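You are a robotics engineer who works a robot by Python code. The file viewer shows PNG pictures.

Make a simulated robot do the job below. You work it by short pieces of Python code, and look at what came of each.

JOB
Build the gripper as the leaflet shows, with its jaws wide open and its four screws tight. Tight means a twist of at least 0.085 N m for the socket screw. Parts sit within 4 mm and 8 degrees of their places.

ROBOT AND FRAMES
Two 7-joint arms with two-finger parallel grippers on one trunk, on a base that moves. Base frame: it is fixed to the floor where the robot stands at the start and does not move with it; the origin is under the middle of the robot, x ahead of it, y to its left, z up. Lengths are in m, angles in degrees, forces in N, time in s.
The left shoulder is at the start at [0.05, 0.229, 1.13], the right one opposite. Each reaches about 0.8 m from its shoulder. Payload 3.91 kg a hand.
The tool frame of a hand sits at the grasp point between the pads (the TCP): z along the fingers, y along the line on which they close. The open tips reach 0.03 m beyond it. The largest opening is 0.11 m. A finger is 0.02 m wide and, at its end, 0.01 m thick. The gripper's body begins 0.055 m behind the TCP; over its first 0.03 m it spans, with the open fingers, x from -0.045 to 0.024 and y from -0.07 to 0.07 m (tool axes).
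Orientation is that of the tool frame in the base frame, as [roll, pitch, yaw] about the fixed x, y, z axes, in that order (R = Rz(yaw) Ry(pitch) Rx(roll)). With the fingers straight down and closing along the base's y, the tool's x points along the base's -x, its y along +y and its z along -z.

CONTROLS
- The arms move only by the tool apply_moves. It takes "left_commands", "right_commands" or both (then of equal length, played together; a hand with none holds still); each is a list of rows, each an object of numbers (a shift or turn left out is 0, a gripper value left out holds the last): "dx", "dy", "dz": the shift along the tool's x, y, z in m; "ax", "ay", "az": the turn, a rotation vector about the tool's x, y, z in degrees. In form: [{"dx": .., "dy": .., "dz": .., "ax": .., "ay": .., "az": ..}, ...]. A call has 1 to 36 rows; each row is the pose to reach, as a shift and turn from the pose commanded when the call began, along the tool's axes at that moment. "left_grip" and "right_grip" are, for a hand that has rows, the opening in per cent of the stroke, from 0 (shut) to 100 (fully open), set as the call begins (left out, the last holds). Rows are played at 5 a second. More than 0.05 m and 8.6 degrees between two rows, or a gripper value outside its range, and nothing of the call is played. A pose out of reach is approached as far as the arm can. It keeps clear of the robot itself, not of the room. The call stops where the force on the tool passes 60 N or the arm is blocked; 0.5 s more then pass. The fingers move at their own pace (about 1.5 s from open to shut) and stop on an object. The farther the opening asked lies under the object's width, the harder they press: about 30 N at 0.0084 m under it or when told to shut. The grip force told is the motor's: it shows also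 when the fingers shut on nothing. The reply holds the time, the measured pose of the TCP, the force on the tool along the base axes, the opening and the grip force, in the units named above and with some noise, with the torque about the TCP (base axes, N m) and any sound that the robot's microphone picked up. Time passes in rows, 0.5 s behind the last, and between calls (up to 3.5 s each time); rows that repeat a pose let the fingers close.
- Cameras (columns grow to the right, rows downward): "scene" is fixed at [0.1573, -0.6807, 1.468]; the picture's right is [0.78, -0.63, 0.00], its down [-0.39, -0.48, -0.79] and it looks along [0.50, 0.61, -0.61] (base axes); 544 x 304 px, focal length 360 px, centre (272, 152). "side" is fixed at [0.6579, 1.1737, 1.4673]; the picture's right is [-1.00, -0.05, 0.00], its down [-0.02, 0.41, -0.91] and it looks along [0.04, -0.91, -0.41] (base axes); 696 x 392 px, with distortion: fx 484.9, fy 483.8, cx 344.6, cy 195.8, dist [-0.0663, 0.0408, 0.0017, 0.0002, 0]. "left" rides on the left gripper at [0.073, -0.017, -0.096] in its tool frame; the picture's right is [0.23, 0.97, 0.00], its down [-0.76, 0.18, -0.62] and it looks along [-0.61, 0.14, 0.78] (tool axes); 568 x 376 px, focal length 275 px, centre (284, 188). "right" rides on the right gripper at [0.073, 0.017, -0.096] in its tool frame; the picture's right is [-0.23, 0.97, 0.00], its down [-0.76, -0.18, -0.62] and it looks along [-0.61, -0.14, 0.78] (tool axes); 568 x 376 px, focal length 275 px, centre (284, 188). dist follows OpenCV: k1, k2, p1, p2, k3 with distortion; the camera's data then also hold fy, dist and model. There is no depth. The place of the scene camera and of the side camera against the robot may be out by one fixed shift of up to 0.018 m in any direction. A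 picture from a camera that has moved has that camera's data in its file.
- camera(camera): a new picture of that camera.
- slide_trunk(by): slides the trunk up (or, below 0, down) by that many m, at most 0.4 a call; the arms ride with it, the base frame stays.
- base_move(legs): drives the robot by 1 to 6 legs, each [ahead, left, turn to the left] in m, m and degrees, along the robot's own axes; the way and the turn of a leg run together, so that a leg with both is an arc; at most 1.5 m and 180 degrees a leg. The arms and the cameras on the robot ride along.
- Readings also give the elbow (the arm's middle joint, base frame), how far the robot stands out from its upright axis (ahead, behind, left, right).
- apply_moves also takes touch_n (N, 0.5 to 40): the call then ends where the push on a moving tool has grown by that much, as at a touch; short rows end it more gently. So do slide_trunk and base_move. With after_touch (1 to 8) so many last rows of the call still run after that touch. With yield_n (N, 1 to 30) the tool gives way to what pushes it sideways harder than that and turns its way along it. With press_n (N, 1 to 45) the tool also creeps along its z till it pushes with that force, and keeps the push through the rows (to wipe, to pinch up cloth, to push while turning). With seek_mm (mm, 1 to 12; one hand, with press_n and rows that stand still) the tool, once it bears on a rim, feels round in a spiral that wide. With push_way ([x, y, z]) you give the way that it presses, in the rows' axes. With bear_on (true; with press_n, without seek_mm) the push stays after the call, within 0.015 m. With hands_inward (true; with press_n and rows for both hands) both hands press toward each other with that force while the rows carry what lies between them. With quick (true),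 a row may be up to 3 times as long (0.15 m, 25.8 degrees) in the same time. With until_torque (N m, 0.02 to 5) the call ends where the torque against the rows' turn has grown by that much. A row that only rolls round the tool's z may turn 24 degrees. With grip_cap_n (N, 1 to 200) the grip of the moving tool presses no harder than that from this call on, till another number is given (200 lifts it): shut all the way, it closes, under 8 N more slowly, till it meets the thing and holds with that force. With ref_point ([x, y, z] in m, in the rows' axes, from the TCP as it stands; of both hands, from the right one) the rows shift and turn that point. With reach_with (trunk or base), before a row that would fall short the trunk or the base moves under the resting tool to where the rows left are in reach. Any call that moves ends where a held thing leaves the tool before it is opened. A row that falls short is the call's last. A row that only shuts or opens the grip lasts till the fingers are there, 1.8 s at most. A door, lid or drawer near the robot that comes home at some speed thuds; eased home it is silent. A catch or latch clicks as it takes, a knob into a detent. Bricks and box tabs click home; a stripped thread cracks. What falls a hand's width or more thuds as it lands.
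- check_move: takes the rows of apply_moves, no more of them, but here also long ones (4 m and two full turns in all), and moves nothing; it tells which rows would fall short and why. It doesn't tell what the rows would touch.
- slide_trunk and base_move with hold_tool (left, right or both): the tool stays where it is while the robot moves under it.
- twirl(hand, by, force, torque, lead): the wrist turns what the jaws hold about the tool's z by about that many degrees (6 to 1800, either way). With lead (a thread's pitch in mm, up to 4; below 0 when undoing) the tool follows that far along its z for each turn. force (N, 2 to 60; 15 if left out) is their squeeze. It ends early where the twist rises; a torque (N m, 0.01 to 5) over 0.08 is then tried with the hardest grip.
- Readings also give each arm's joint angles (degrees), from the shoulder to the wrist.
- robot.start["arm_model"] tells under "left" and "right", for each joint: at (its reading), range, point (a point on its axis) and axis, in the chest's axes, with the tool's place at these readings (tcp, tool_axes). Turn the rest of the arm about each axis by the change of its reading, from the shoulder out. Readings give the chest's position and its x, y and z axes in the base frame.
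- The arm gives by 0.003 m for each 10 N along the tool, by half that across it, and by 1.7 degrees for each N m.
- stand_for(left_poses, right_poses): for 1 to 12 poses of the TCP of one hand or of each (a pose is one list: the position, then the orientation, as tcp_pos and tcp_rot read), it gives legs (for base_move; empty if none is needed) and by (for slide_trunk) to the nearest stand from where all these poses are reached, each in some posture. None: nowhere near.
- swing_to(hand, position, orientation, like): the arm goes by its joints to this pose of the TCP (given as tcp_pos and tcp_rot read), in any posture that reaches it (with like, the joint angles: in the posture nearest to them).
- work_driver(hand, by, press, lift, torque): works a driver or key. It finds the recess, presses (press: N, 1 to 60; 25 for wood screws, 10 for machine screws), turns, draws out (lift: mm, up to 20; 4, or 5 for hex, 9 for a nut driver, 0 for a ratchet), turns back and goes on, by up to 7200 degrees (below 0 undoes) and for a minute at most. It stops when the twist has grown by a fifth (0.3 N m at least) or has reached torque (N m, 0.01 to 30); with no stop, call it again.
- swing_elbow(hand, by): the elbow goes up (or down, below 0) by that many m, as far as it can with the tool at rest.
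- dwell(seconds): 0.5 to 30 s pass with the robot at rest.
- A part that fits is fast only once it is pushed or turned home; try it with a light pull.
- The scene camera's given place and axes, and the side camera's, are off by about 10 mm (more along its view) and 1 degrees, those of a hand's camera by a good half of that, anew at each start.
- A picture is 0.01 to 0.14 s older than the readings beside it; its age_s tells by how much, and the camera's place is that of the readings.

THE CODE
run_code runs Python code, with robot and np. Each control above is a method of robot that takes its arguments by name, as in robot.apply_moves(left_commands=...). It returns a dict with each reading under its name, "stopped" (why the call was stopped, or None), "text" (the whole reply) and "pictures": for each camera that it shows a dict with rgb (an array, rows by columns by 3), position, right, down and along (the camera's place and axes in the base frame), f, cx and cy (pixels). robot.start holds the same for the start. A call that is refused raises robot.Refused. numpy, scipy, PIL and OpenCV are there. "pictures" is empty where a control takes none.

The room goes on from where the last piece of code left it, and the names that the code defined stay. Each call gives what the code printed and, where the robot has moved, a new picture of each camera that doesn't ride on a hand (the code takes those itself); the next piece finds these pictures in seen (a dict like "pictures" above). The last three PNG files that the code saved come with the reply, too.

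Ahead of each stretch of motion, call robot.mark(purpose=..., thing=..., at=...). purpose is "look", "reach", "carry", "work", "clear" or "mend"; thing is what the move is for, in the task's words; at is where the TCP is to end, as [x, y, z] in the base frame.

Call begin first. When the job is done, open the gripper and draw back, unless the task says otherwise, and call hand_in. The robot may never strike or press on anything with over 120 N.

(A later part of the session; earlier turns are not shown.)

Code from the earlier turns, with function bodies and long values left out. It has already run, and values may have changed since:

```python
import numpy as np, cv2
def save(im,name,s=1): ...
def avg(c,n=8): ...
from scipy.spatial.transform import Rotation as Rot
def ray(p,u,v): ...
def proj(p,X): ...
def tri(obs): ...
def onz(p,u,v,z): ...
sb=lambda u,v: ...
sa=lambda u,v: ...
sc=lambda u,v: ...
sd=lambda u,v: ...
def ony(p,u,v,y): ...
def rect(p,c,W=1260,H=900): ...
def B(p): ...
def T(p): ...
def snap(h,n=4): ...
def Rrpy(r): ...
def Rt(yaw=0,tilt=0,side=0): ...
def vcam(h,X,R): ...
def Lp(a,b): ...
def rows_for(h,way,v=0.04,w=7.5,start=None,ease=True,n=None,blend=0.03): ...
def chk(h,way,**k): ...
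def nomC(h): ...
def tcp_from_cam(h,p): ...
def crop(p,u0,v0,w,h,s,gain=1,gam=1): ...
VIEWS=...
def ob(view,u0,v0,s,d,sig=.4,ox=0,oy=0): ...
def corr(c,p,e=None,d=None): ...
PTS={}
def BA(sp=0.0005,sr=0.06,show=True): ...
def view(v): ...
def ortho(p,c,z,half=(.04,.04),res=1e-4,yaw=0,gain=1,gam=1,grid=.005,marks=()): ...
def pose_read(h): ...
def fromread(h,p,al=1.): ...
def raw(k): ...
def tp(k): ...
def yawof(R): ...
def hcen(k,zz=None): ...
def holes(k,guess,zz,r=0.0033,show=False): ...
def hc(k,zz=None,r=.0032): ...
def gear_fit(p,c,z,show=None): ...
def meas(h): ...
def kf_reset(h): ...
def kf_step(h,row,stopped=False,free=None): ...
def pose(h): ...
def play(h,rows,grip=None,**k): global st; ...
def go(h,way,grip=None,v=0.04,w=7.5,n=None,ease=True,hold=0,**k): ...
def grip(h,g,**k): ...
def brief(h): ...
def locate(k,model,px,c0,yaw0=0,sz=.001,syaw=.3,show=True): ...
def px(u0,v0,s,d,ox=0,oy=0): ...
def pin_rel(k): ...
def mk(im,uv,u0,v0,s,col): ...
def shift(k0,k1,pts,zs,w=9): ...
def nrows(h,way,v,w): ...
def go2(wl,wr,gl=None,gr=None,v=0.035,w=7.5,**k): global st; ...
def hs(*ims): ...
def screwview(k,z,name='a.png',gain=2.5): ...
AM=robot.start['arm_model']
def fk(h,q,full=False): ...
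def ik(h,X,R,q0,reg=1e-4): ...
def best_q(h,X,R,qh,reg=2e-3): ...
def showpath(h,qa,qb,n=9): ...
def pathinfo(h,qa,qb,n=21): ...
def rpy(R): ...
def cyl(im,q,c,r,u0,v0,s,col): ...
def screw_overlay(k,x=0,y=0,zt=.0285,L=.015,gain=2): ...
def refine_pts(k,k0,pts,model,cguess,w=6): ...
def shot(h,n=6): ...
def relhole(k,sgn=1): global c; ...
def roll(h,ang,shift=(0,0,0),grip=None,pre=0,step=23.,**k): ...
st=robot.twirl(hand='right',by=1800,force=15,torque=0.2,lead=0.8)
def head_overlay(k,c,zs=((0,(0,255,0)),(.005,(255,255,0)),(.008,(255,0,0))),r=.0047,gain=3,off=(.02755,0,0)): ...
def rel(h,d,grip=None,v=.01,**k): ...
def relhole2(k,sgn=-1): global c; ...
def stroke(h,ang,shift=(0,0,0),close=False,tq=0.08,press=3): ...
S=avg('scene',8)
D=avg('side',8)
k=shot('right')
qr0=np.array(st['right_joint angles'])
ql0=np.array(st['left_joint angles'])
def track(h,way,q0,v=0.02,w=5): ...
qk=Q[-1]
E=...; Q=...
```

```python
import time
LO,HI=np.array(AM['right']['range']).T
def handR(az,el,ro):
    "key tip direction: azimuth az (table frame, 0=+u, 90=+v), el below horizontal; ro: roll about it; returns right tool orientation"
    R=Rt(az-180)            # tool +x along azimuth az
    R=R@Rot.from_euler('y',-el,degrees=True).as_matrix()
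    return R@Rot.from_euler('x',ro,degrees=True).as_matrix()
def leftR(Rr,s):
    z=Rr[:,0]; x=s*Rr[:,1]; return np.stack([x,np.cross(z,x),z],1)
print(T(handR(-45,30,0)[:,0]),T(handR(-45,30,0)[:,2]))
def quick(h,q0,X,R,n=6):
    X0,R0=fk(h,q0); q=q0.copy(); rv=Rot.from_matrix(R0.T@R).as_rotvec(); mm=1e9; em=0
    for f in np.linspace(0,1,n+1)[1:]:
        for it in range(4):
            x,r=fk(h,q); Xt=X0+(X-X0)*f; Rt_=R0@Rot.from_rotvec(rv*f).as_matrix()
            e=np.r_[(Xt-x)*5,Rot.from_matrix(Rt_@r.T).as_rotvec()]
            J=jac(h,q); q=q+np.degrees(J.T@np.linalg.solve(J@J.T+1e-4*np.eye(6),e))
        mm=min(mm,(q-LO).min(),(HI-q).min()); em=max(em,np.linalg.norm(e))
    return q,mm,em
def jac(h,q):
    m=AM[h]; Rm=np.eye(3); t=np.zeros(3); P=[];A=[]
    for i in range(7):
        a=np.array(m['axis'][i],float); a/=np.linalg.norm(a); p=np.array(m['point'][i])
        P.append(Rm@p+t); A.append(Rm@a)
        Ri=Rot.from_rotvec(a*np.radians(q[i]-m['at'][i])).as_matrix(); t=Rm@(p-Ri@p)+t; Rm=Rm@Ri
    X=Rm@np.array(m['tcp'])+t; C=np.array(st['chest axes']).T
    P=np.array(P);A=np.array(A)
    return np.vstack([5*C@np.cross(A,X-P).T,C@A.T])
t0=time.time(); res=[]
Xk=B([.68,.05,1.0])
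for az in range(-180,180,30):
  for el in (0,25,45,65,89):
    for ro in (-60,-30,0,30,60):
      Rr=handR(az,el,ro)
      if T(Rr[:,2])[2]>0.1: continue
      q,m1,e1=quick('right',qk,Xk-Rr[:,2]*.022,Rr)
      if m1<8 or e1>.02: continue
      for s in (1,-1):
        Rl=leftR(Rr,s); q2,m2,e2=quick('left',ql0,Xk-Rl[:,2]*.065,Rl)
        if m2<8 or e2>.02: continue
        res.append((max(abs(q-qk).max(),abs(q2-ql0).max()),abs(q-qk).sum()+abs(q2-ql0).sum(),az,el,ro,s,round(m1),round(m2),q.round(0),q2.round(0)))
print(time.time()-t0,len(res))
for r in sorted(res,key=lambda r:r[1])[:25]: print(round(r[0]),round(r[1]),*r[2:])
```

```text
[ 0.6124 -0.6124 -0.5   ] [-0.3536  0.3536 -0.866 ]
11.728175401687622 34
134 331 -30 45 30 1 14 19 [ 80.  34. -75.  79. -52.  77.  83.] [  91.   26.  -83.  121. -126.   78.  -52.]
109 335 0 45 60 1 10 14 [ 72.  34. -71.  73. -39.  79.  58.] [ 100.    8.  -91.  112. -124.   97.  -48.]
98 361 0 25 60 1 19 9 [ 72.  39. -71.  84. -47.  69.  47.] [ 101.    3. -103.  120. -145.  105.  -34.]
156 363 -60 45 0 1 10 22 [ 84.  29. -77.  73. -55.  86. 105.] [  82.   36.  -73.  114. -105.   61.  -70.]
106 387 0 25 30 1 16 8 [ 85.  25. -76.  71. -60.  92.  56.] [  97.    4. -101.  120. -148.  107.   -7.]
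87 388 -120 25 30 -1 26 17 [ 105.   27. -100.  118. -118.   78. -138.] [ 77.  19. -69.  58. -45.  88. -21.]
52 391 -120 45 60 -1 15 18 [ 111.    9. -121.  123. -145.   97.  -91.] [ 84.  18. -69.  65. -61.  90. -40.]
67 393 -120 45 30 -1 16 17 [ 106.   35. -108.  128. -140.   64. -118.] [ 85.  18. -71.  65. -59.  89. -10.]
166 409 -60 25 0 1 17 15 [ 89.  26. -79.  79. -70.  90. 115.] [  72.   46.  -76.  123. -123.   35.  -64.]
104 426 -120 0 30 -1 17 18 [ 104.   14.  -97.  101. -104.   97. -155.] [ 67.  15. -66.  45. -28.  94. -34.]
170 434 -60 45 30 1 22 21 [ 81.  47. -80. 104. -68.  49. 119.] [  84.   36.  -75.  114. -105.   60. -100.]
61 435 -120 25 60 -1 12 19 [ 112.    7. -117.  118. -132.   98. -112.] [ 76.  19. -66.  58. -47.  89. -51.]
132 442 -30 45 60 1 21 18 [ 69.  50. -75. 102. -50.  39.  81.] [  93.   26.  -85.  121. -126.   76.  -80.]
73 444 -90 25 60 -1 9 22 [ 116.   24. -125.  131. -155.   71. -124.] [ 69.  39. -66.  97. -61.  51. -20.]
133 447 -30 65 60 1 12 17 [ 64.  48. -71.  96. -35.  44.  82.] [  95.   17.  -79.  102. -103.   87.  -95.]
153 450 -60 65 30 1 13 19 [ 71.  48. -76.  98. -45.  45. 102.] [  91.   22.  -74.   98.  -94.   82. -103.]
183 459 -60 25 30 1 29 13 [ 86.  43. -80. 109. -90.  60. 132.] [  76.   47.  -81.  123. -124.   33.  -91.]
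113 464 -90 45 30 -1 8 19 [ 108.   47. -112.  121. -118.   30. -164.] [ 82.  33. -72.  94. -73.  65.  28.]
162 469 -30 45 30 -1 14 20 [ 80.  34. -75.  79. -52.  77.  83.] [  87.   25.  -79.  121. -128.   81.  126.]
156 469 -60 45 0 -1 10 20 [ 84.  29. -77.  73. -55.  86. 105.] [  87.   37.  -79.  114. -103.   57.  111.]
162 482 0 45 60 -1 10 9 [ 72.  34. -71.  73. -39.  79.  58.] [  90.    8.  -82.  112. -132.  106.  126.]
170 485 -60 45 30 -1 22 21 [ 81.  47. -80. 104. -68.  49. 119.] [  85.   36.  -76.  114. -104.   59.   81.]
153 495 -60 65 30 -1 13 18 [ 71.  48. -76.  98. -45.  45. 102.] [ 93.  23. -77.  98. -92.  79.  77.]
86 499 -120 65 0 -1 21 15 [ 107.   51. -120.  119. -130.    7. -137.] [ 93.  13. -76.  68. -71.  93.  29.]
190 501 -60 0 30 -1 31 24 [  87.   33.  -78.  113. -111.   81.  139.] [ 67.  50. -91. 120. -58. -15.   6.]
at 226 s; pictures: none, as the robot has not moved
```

```python
res=[];t0=time.time()
for P in [(.70,.05,.98),(.70,.12,.98),(.66,.10,1.0),(.72,0.,.97)]:
 Xk=B(P)
 for az in (-165,-150,-135,-120):
  for el in (35,50,65):
    for ro in (15,35,55,75):
      Rr=handR(az,el,ro)
      if T(Rr[:,2])[2]>0.0: continue
      q,m1,e1=quick('right',qk,Xk-Rr[:,2]*.022,Rr,5)
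      if m1<12 or e1>.02: continue
      s=-1
      Rl=leftR(Rr,s); q2,m2,e2=quick('left',ql0,Xk-Rl[:,2]*.065,Rl,5)
      if m2<12 or e2>.02: continue
      res.append((max(abs(q-qk).max(),abs(q2-ql0).max()),abs(q-qk).sum()+abs(q2-ql0).sum(),P,az,el,ro,round(m1),round(m2),q.round(0),q2.round(0),T(Rr[:,2]).round(2)))
print(time.time()-t0,len(res))
for r in sorted(res,key=lambda r:r[1])[:30]: print(round(r[0]),round(r[1]),*r[2:])
```

```text
5.3086700439453125 22
54 354 (0.66, 0.1, 1.0) -135 50 35 21 14 [ 108.   11. -110.  123. -139.   89.  -89.] [ 87.  18. -73.  63. -59. 101. -28.] [ 0.85  0.04 -0.53]
46 361 (0.66, 0.1, 1.0) -120 50 55 15 18 [ 111.    3. -118.  122. -144.   97.  -85.] [ 85.  27. -71.  76. -61.  91. -32.] [ 0.93 -0.03 -0.37]
56 362 (0.7, 0.12, 0.98) -135 65 55 12 13 [ 105.   -8. -122.  104. -144.  103.  -68.] [ 90.  15. -75.  60. -72. 102. -50.] [ 0.95 -0.21 -0.24]
52 362 (0.7, 0.12, 0.98) -120 50 55 18 18 [ 108.    1. -120.  112. -146.   90.  -88.] [ 84.  24. -71.  64. -62.  94. -41.] [ 0.93 -0.03 -0.37]
66 365 (0.66, 0.1, 1.0) -120 35 35 23 17 [ 108.   18. -105.  121. -129.   79. -117.] [ 80.  29. -70.  71. -50.  88. -20.] [ 0.73  0.12 -0.67]
51 366 (0.66, 0.1, 1.0) -120 50 35 16 17 [ 108.   21. -112.  128. -147.   75.  -99.] [ 85.  27. -72.  76. -60.  90. -12.] [ 0.81  0.26 -0.53]
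52 369 (0.7, 0.12, 0.98) -120 50 35 15 17 [ 105.   17. -113.  118. -149.   69. -101.] [ 85.  24. -73.  64. -62.  94. -21.] [ 0.81  0.26 -0.53]
54 370 (0.66, 0.1, 1.0) -135 50 15 18 13 [ 103.   28. -104.  126. -139.   66. -104.] [ 88.  19. -74.  63. -58. 101.  -8.] [ 0.71  0.34 -0.62]
69 372 (0.7, 0.12, 0.98) -120 35 35 29 17 [ 105.   14. -107.  111. -131.   74. -120.] [ 80.  24. -71.  56. -51.  95. -29.] [ 0.73  0.12 -0.67]
88 376 (0.66, 0.1, 1.0) -120 35 15 26 16 [ 101.   30.  -96.  118. -114.   64. -139.] [ 80.  29. -72.  71. -49.  88.  -1.] [ 0.5   0.35 -0.79]
51 382 (0.66, 0.1, 1.0) -120 35 55 14 19 [ 111.    2. -113.  118. -133.   97. -102.] [ 79.  29. -69.  71. -51.  89. -40.] [ 0.87 -0.12 -0.47]
92 382 (0.7, 0.12, 0.98) -120 35 15 29 16 [  99.   24.  -98.  108. -115.   60. -143.] [ 81.  24. -72.  56. -50.  94. -10.] [ 0.5   0.35 -0.79]
72 390 (0.66, 0.1, 1.0) -120 50 15 19 16 [ 102.   36. -104.  125. -135.   50. -122.] [ 86.  27. -73.  76. -59.  89.   8.] [ 0.59  0.51 -0.62]
73 394 (0.7, 0.12, 0.98) -120 50 15 28 16 [ 100.   30. -106.  115. -135.   45. -124.] [ 85.  24. -74.  64. -61.  93.  -1.] [ 0.59  0.51 -0.62]
60 395 (0.7, 0.12, 0.98) -120 35 55 18 19 [ 108.   -1. -116.  107. -136.   91. -105.] [ 79.  24. -69.  56. -52.  95. -49.] [ 0.87 -0.12 -0.47]
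73 395 (0.7, 0.05, 0.98) -120 35 35 24 18 [ 105.   28. -109.  120. -134.   71. -123.] [ 80.  15. -70.  53. -53.  91. -26.] [ 0.73  0.12 -0.67]
99 400 (0.7, 0.05, 0.98) -120 35 15 22 16 [  98.   37.  -98.  114. -113.   58. -150.] [ 81.  15. -72.  53. -52.  90.  -6.] [ 0.5   0.35 -0.79]
64 412 (0.7, 0.05, 0.98) -120 35 55 20 19 [ 109.   12. -119.  118. -141.   90. -105.] [ 80.  15. -69.  53. -55.  91. -46.] [ 0.87 -0.12 -0.47]
82 421 (0.72, 0.0, 0.97) -120 35 35 24 18 [ 104.   37. -111.  120. -137.   66. -130.] [ 82.   2. -70.  34. -56.  92. -31.] [ 0.73  0.12 -0.67]
83 427 (0.7, 0.05, 0.98) -120 50 15 24 16 [ 100.   44. -106.  120. -132.   40. -134.] [ 86.  14. -74.  59. -63.  90.   2.] [ 0.59  0.51 -0.62]
82 443 (0.72, 0.0, 0.97) -120 35 55 16 19 [ 108.   21. -122.  120. -148.   85. -108.] [ 82.   2. -69.  34. -57.  93. -51.] [ 0.87 -0.12 -0.47]
95 465 (0.72, 0.0, 0.97) -120 50 15 26 16 [  99.   51. -108.  117. -125.   34. -146.] [ 87.   2. -74.  42. -65.  91.  -3.] [ 0.59  0.51 -0.62]
at 226 s; pictures: none, as the robot has not moved
```

```python
way=[(B([.6354,.1023,.935]),Rt(-53)),(B([.69,-.02,.945]),Rt(-72)),(B([.737,-.13,.93]),Rt(-90)),(B([.737,-.14,.895]),Rt(-90))]
r=chk('right',way)
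if 'fall short' not in r['text'] or 'no row' in r['text'].lower():
    robot.mark(purpose='clear',thing='near cover screw',at=list(map(float,way[0][0])))
    grip('right',22)
    robot.mark(purpose='reach',thing='hex key',at=list(map(float,B([.737,-.14,.842]))))
    go('right',way,v=.035)
    k=shot('right'); save(VIEWS[k][1]['rgb'],'a.png',2)
```

```text
every row is in reach
right t 227.0 T [0.6354 0.1023 0.8977] meas [0.6355 0.1023 0.8977] rpy [ -0.39  -0.1  -51.57] F [ 0.  -0.7  0.6] M [-0.03  0.01  0.01] w 0.0238 g 0.1 j7 -51.6
right t 229.7 T [ 0.737  -0.1403  0.8952] meas [ 0.737  -0.1405  0.8953] rpy [ -0.06  -0.04 -89.87] F [ 0.1 -0.1 -0.6] M [-0.01  0.04 -0.01] w 0.0238 g 0.2 j7 -50.5
view R29
at 230 s; pictures: scene, side, a.png
```

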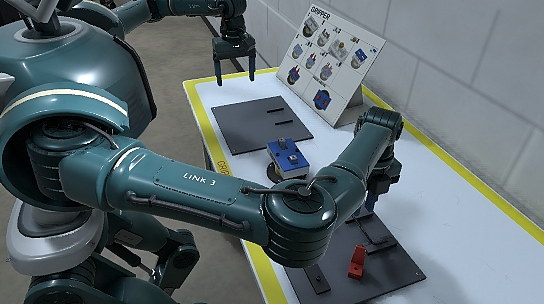

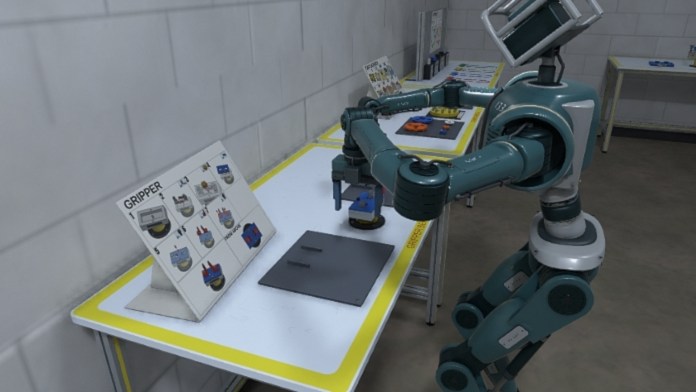

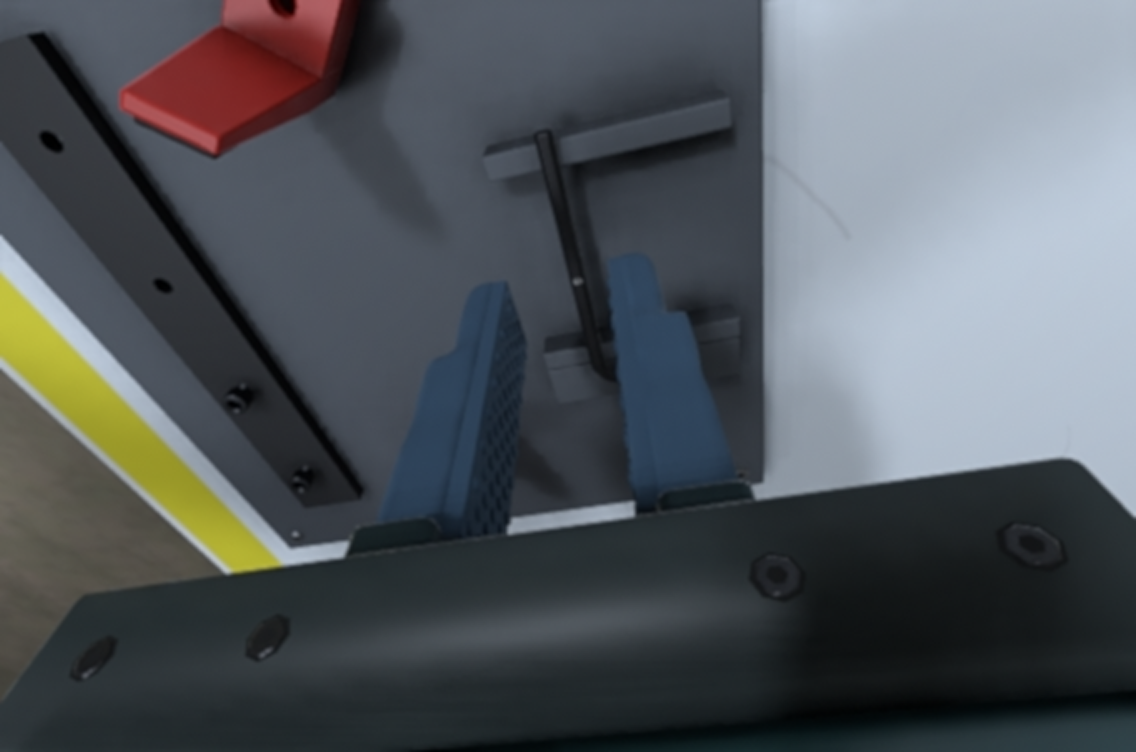

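```python
p=raw('R29')
save(crop(p,230,35,150,175,6,gain=2),'a.png')
save(ortho(p,(.745,-.155),.818,half=(.05,.07),res=1.5e-4,gain=2),'b.png')
# which earlier views see the key
for k in VIEWS:
    if k[0]!='R': continue
    try: q=proj(raw(k),B([.737,-.11,.818]))[0]; q2=proj(raw(k),B([.737,-.2,.818]))[0]
    except Exception as e: continue
    if 0<q[0]<568 and 0<q[1]<260: print(k,q.round(0),q2.round(0),T(raw(k)['position']))
print({k:T(v) if np.ndim(v)==1 else v for k,v in PTS.items() if k[0] in 'kj'})
```

```text
R0 [314. 238.] [273. 235.] [ 0.2871 -0.2177  1.2216]
R1 [376. 183.] [327. 191.] [ 0.3994 -0.2052  1.2215]
R2 [376. 183.] [327. 191.] [ 0.3994 -0.2049  1.2215]
R6 [241. 232.] [159. 246.] [ 0.545  -0.0221  1.0071]
R7 [ 67. 201.] [-13. 217.] [0.6189 0.1213 1.0086]
R8 [ 62. 206.] [-22. 222.] [0.622  0.118  0.9989]
R9 [ 61. 206.] [-22. 222.] [0.6219 0.1188 0.9989]
R10 [ 63. 206.] [-19. 222.] [0.6203 0.1194 1.0009]
R11 [ 57. 211.] [-27. 227.] [0.6213 0.1196 0.9933]
R18 [101. 243.] [ 26. 256.] [0.5659 0.1208 1.0038]
R19 [ 96. 250.] [ 19. 263.] [0.5673 0.1183 0.9936]
R21 [ 97. 252.] [ 20. 264.] [0.5653 0.1187 0.9931]
R22 [ 94. 251.] [ 16. 264.] [0.5658 0.119  0.991 ]
R23 [ 94. 249.] [ 16. 262.] [0.5665 0.1183 0.9912]
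R24 [ 92. 253.] [ 14. 265.] [0.5666 0.1187 0.9889]
R25 [ 94. 256.] [ 17. 268.] [0.5655 0.119  0.9873]
R26 [ 94. 256.] [ 15. 269.] [0.5658 0.1182 0.9863]
R29 [271.  63.] [300. 185.] [ 0.7536 -0.0712  0.9849]
{'j2': array([ 0.6703, -0.2406,  0.823 ]), 'kl': array([ 0.7378, -0.1096,  0.8205]), 'ks': array([ 0.7716, -0.202 ,  0.8194])}
at 230 s; pictures: a.png, b.png
```

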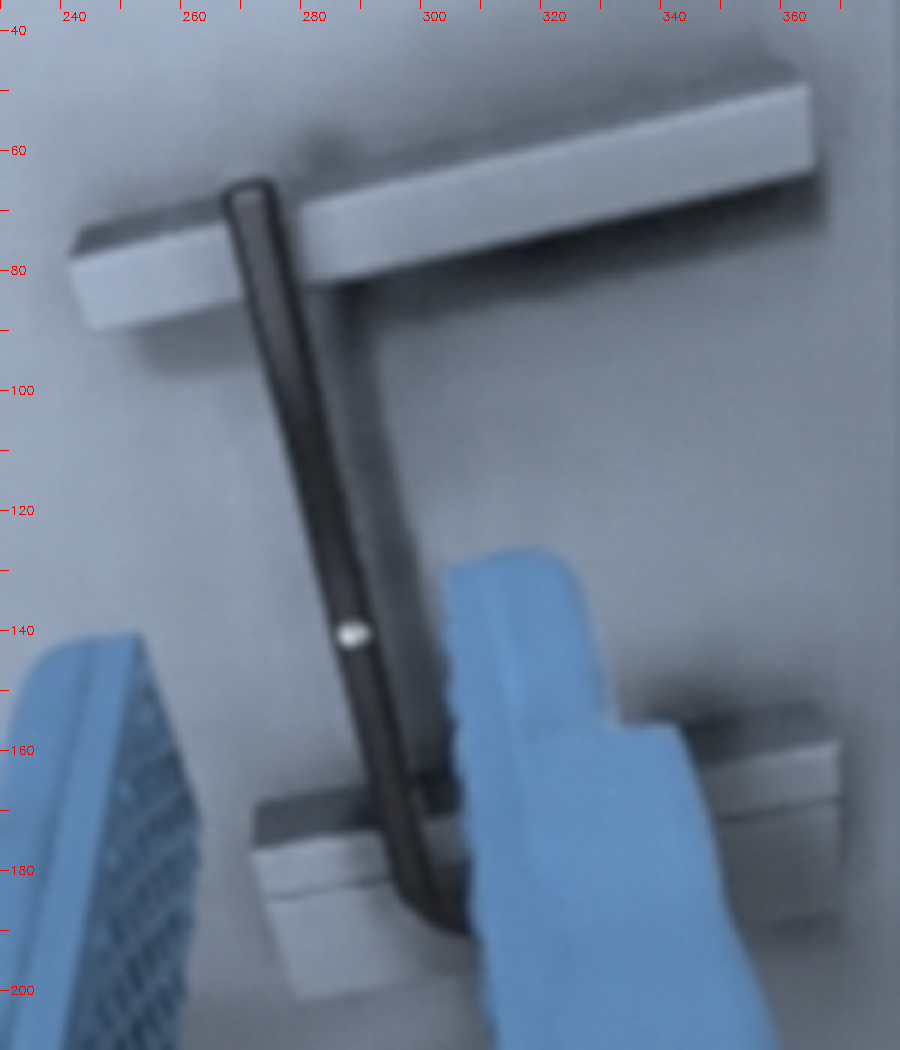

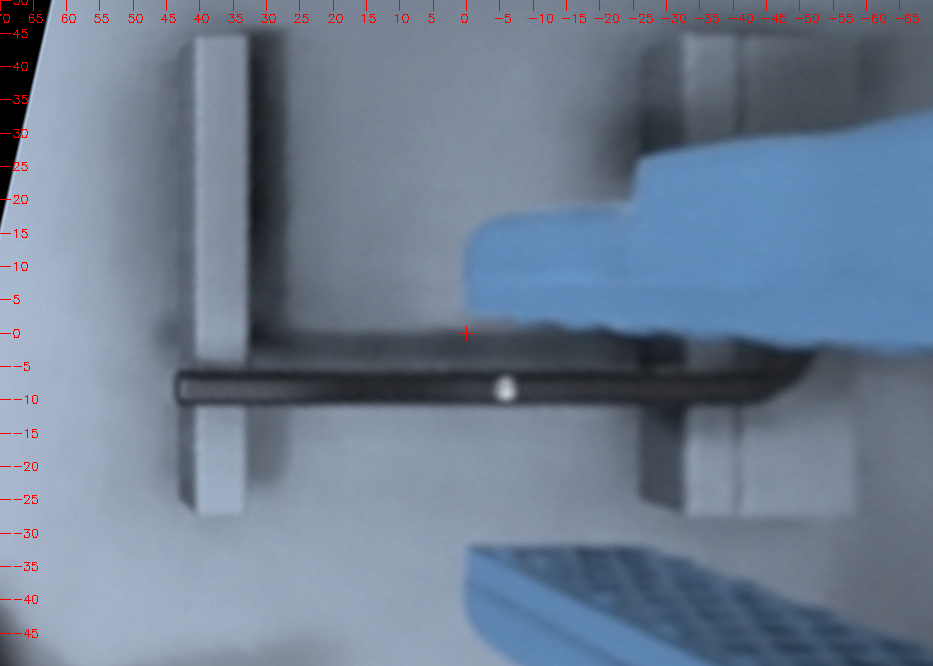

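```python
go('right',[(B([.7367,-.139,.8412]),Rt(-90))],v=.02)
k=shot('right'); p=raw(k); save(VIEWS[k][1]['rgb'],'a.png',2)
save(ortho(p,(.745,-.155),.818,half=(.05,.07),res=1.5e-4,gain=2),'b.png')
```

```text
right t 231.0 T [ 0.7371 -0.139   0.8407] meas [ 0.7377 -0.1391  0.8401] rpy [ -0.06  -0.04 -89.86] F [ 0.7 -0.4 -0.3] M [-0.03 -0.02  0.  ] w 0.0238 g 0.1 j7 -51.2
view R30
at 231 s; pictures: scene, side, a.png, b.png
```

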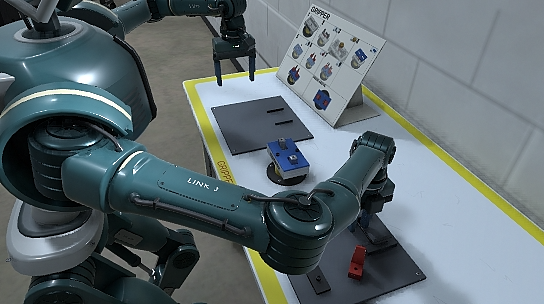

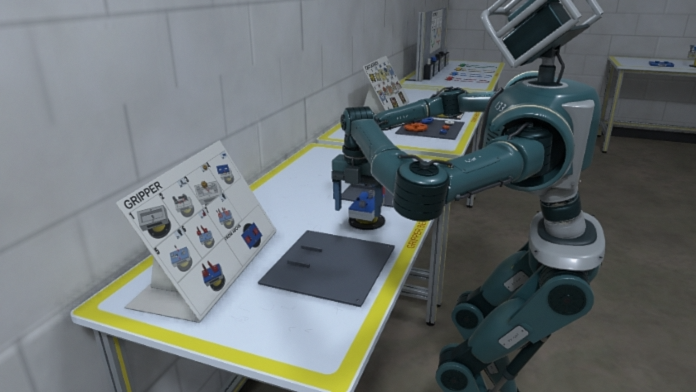

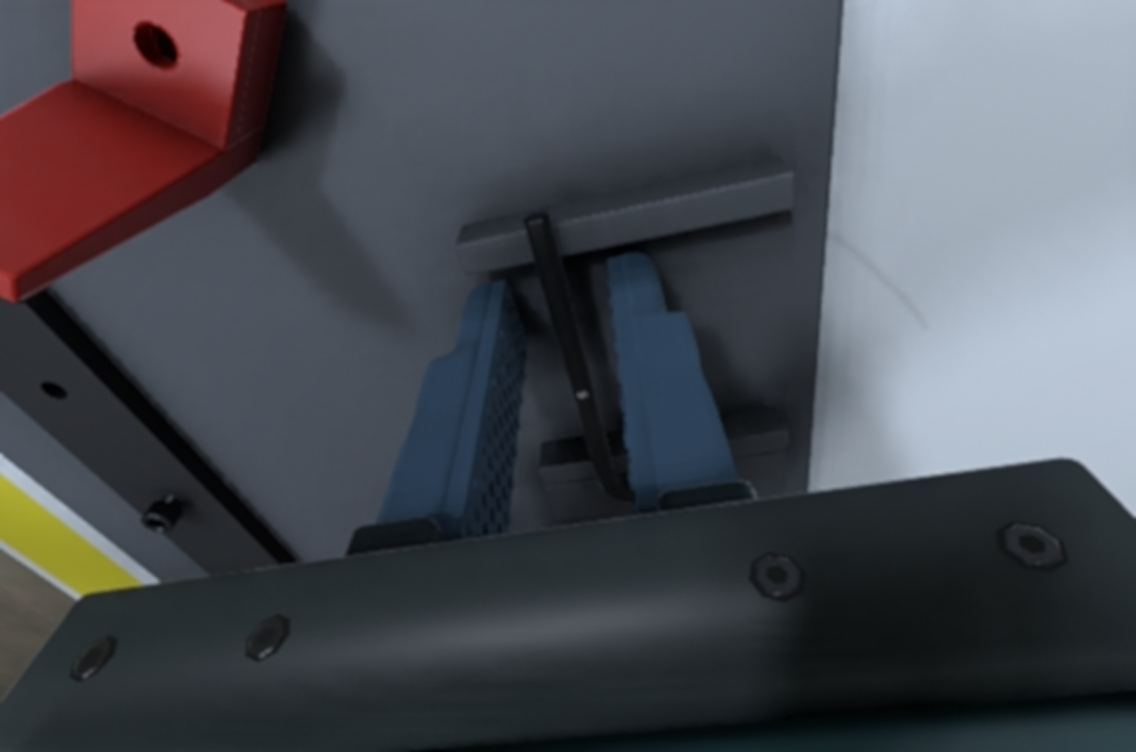

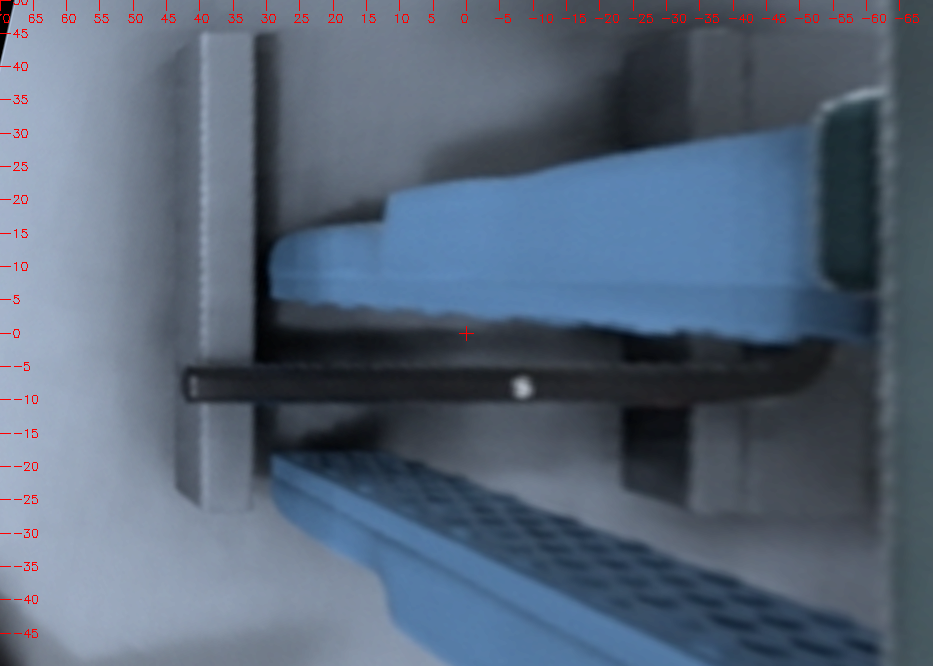

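```python
KEYPICK=(meas('right'),pose('right'))
grip('right',0)
k=shot('right'); p=raw(k); save(VIEWS[k][1]['rgb'],'a.png',2)
save(ortho(p,(.745,-.155),.8205,half=(.05,.07),res=1.5e-4,gain=2),'b.png')
```

```text
right t 231.7 T [ 0.7371 -0.139   0.8407] meas [ 0.7374 -0.1389  0.8394] rpy [ -0.06  -0.04 -89.86] F [-1.1  0.6 -0.2] M [ 0.    0.   -0.03] w 0.0042 g 30.2 j7 -50.7
view R31
at 232 s; pictures: scene, side, a.png, b.png
```

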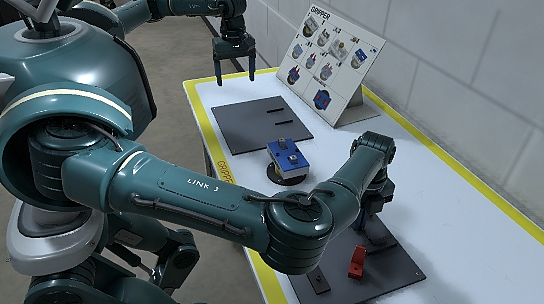

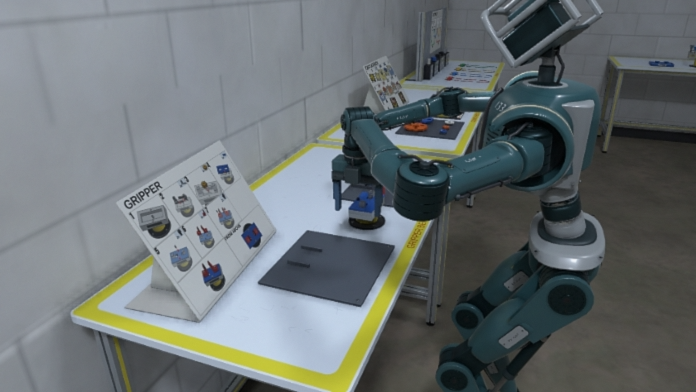

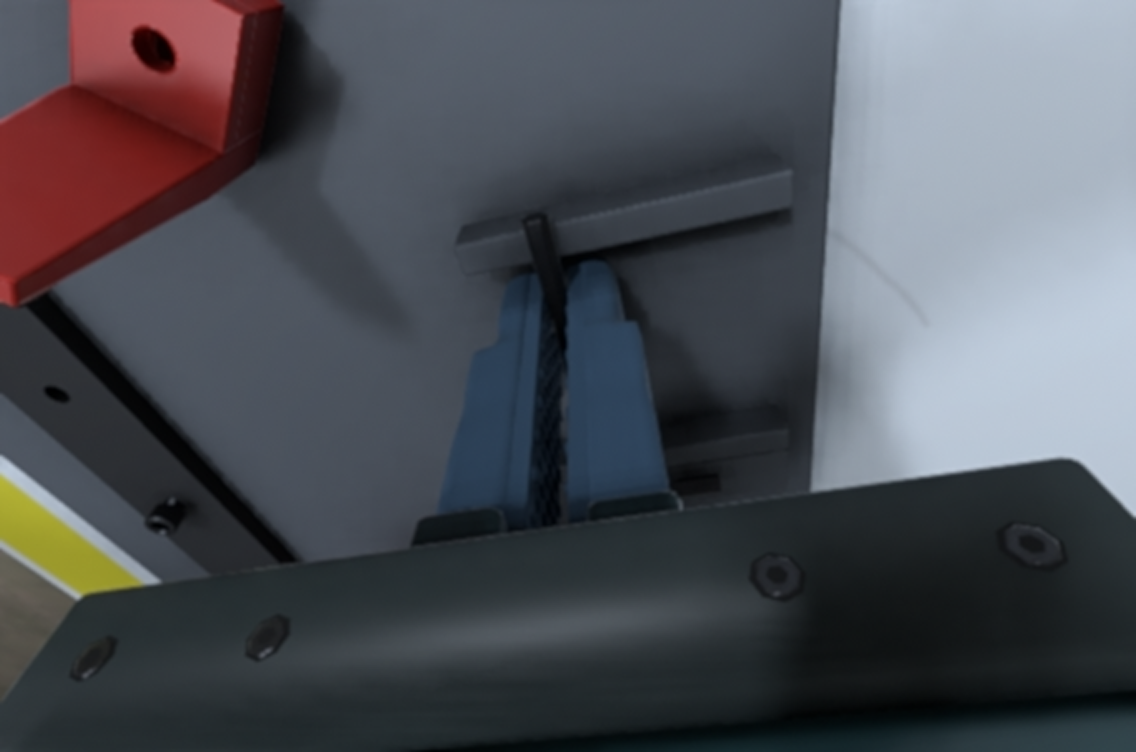

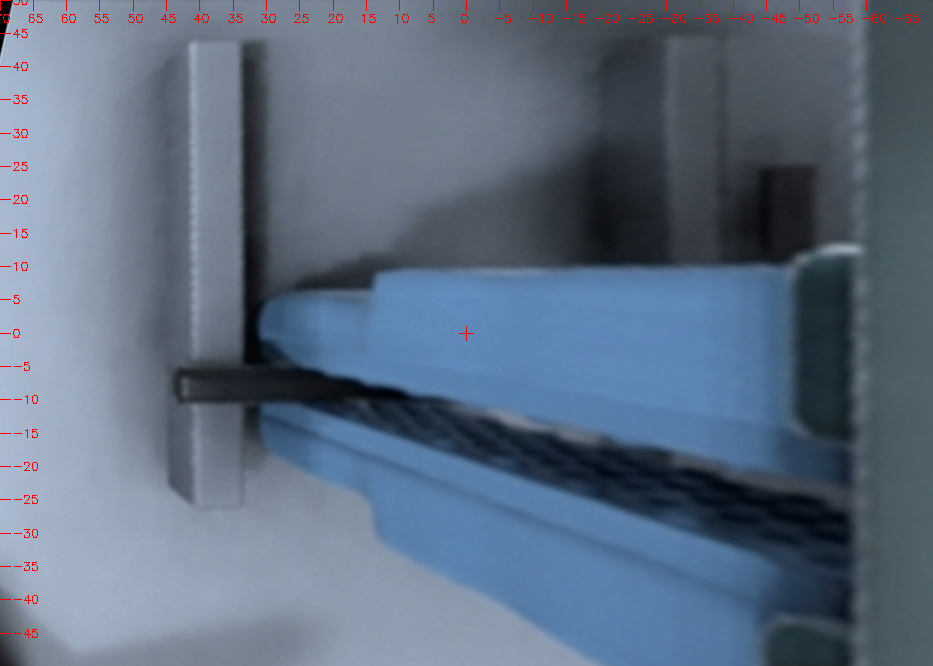

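```python
Rr_h=handR(-125,45,35); Xk=B([.68,.11,.99]); KZ=.020
Xr_h=Xk-Rr_h[:,2]*KZ
Rl_h=leftR(Rr_h,-1); Xl_h=Xk-Rl_h[:,2]*.0677
Xl_pre=Xl_h-Rl_h[:,2]*.05
def slerp(Ra,Rb,f): return Ra@Rot.from_rotvec(Rot.from_matrix(Ra.T@Rb).as_rotvec()*f).as_matrix()
print('angle',np.degrees(Rot.from_matrix(Rt(-90).T@Rr_h).magnitude()),np.degrees(Rot.from_matrix(Rt(90).T@Rl_h).magnitude()))
wr=[(B([.737,-.139,.885]),Rt(-90)),(B([.725,-.09,.95]),slerp(Rt(-90),Rr_h,.2)),(Xr_h,Rr_h)]
wl=[(Xl_pre-Rl_h[:,2]*.03+B([-.01,.03,0]),slerp(Rt(90),Rl_h,.85)),(Xl_pre,Rl_h)]
n=max(nrows('left',wl,.035,7.5),nrows('right',wr,.035,7.5)); print(n)
rl=rows_for('left',wl,v=.035,w=7.5,n=n); rr=rows_for('right',wr,v=.035,w=7.5,n=n)
def rowpose(h,r):
    X0,R0=pose(h); return X0+R0@np.array([r['dx'],r['dy'],r['dz']]), R0@Rot.from_rotvec(np.radians([r['ax'],r['ay'],r['az']])).as_matrix()
keyR=np.array([[x,0,KZ] for x in np.linspace(.0268,-.0645,10)]+[[-.0645,y,KZ] for y in(.011,.022,.033)])
fing=np.array([[x,y,z] for x in(-.01,.01) for y in(-.026,-.012,.012,.026) for z in(.033,.01,-.02,-.05)])
for a,b in zip(rl,rr):
    Xl,Rl=rowpose('left',a); Xr,Rr=rowpose('right',b)
    K=Xr+keyR@Rr.T; F=Xl+fing@Rl.T; cam=Xr+Rr@np.array([.073,.017,-.096])
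    print(T(Xr).round(3),T(Xl).round(3),round(np.linalg.norm(K[:,None]-F[None],axis=2).min(),3),round(K[:,2].min(),3),T(cam).round(3))
print(robot.check_move(left_commands=rl,right_commands=rr)['text'])
```

```text
angle 135.98760711172 49.03247077538986
21
[ 0.737 -0.139  0.858] [0.604 0.356 0.993] 0.486 0.838 [ 0.754 -0.066  0.954]
[ 0.736 -0.136  0.888] [0.612 0.347 0.999] 0.467 0.868 [ 0.751 -0.062  0.984]
[ 0.733 -0.123  0.906] [0.62  0.339 1.006] 0.443 0.884 [ 0.736 -0.043  0.998]
[ 0.73  -0.11   0.923] [0.628 0.331 1.012] 0.419 0.9 [ 0.72  -0.026  1.011]
[ 0.727 -0.097  0.941] [0.636 0.322 1.019] 0.396 0.916 [ 0.705 -0.01   1.023]
[ 0.723 -0.084  0.952] [0.644 0.314 1.025] 0.374 0.926 [0.689 0.004 1.028]
[ 0.719 -0.071  0.955] [0.652 0.306 1.032] 0.354 0.928 [0.672 0.016 1.026]
[ 0.715 -0.058  0.958] [0.66  0.297 1.038] 0.334 0.93 [0.656 0.027 1.023]
[ 0.711 -0.044  0.962] [0.668 0.289 1.045] 0.315 0.933 [0.641 0.036 1.02 ]
[ 0.707 -0.031  0.965] [0.677 0.281 1.051] 0.297 0.935 [0.626 0.044 1.017]
[ 0.703 -0.018  0.969] [0.685 0.272 1.058] 0.279 0.938 [0.612 0.05  1.013]
[ 0.699 -0.005  0.972] [0.693 0.264 1.064] 0.256 0.941 [0.6   0.055 1.01 ]
[0.695 0.008 0.976] [0.701 0.256 1.071] 0.224 0.944 [0.588 0.059 1.007]
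[0.69  0.021 0.979] [0.709 0.247 1.077] 0.191 0.947 [0.578 0.061 1.004]
[0.686 0.035 0.983] [0.717 0.239 1.084] 0.16 0.95 [0.569 0.063 1.002]
[0.682 0.048 0.986] [0.725 0.231 1.091] 0.13 0.953 [0.562 0.064 1.   ]
[0.678 0.061 0.99 ] [0.73  0.221 1.092] 0.102 0.957 [0.557 0.064 0.998]
[0.674 0.074 0.993] [0.729 0.209 1.087] 0.071 0.961 [0.553 0.064 0.997]
[0.67  0.087 0.996] [0.729 0.196 1.081] 0.047 0.965 [0.551 0.064 0.997]
[0.666 0.101 1.   ] [0.728 0.184 1.076] 0.031 0.969 [0.55  0.064 0.998]
[0.664 0.107 1.002] [0.728 0.178 1.073] 0.024 0.971 [0.55  0.064 0.999]
every row is in reach
at 232 s; pictures: scene, side
```

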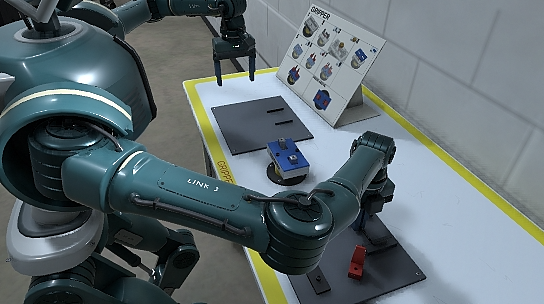

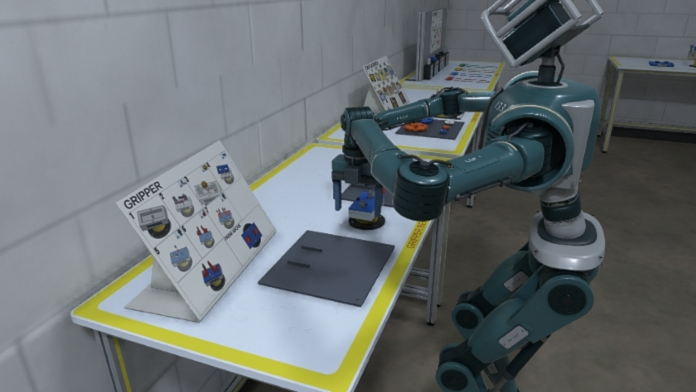

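```python
def torow(h,X,R):
    X0,R0=pose(h); d=R0.T@(X-X0); r=np.degrees(Rot.from_matrix(R0.T@R).as_rotvec())
    return dict(dx=float(d[0]),dy=float(d[1]),dz=float(d[2]),ax=float(r[0]),ay=float(r[1]),az=float(r[2]))
r=robot.check_move(left_commands=rl+[torow('left',Xl_h,Rl_h)],right_commands=rr+[rr[-1]]); print(r['text'])
if r['text'].startswith('every row'):
    robot.mark(purpose='carry',thing='hex key (hand over to the left hand)',at=list(map(float,Xr_h)))
    go2(wl,wr,gl=22)
    kl=shot('left'); kr=shot('right'); save(VIEWS[kl][1]['rgb'],'a.png',2); save(VIEWS[kr][1]['rgb'],'b.png',2)
    print(st['left_joint angles'],st['right_joint angles'])
```

```text
every row is in reach
left t 236.4 T [0.7281 0.1782 1.0731] meas [0.7284 0.1782 1.0729] rpy [ 39.27  23.94 118.69] F [ 0.5  0.2 -1. ] M [ 0.02 -0.02 -0.02] w 0.024 g 0.1 j7 -28.2
right t 236.4 T [0.6641 0.1068 1.0015] meas [0.6641 0.1067 1.0015] rpy [-34.97 -45.12  54.92] F [-0.7  0.5  0.4] M [ 0.01 -0.04 -0.02] w 0.0042 g 29.9 j7 -102.8
view L39
view R32
[87.6, 21.7, -69.5, 53.5, -57.4, 103.3, -28.2] [104.7, 15.5, -109.9, 119.0, -141.5, 77.9, -102.8]
at 236 s; pictures: scene, side, a.png, b.png
```

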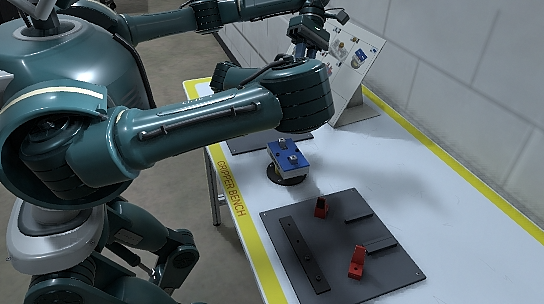

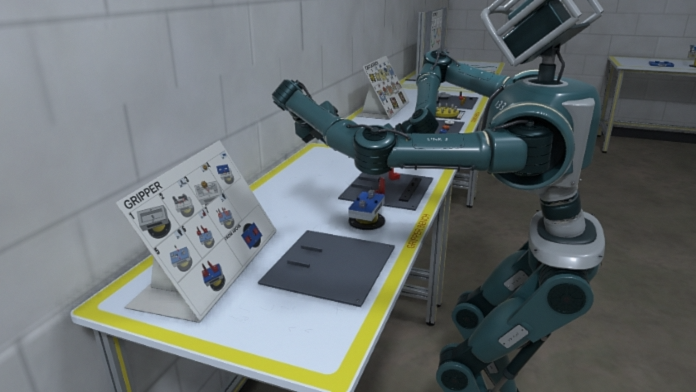

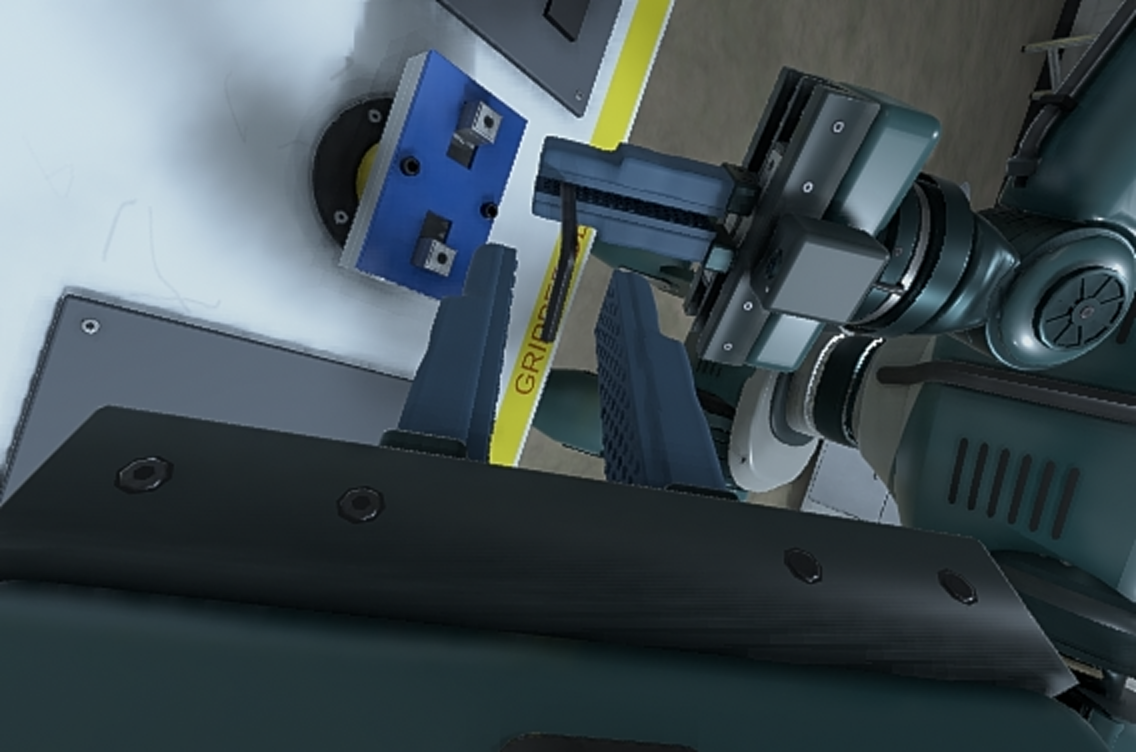

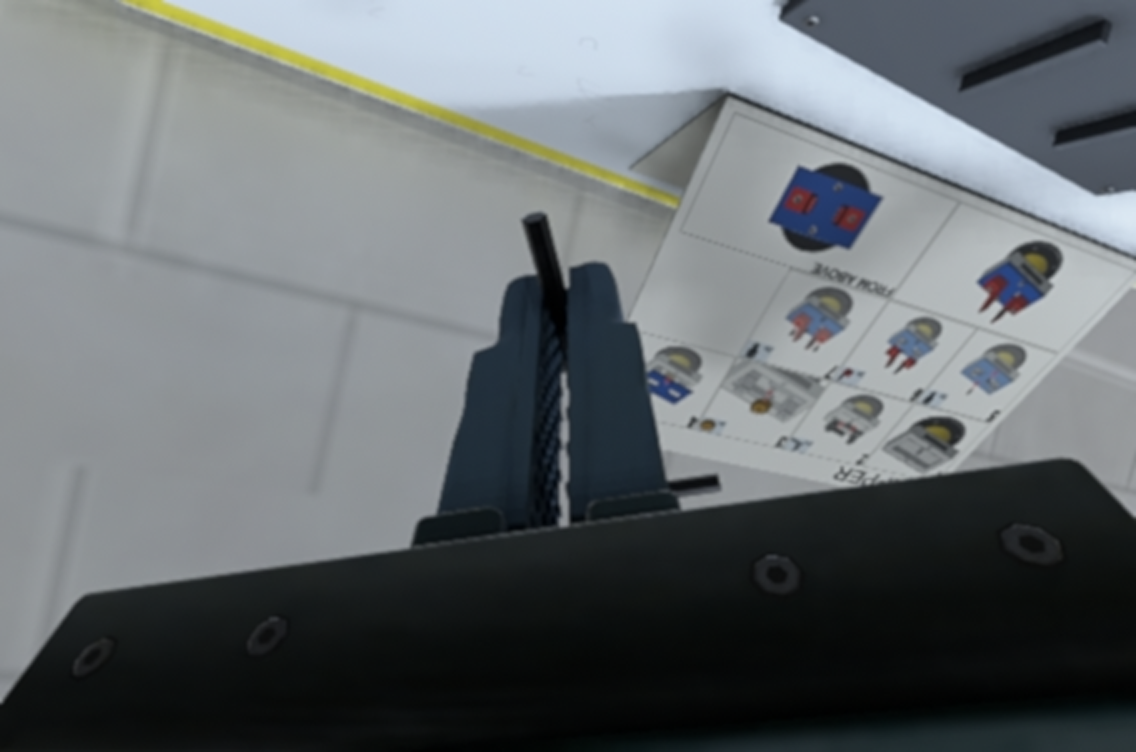

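```python
def draw(im,p,u0,v0,s,polys,col=(0,255,0)):
    for P in polys:
        q=(proj(p,np.array(P))-[u0,v0])*s
        for a,b in zip(q,q[1:]): cv2.line(im,tuple(np.round(a).astype(int)),tuple(np.round(b).astype(int)),col,1,cv2.LINE_AA)
    return im
def keypoly(X,R):
    L=[[.0268,0,KZ],[-.0645,0,KZ],[-.0645,.033,KZ]]
    f=[[[-.01,y,.03],[-.01,y,-.04]] for y in(-.0021,.0021)]+[[[-.01,-.012,.03],[-.01,.012,.03]]]
    return [X+np.array(a)@R.T for a in [L]+f]
p=raw('L39'); Xr,Rr=pose('right')
im=crop(p,240,55,110,130,7,gain=1.6); im0=im.copy()
draw(im,p,240,55,7,keypoly(meas('right')[0],Rr)); save(np.hstack([im0,im]),'a.png')
p=raw('R32'); im=crop(p,240,95,130,165,5,gain=1.6); draw(im,p,240,95,5,keypoly(meas('right')[0],Rr)); save(im,'b.png')
```

```text
at 236 s; pictures: a.png, b.png
```

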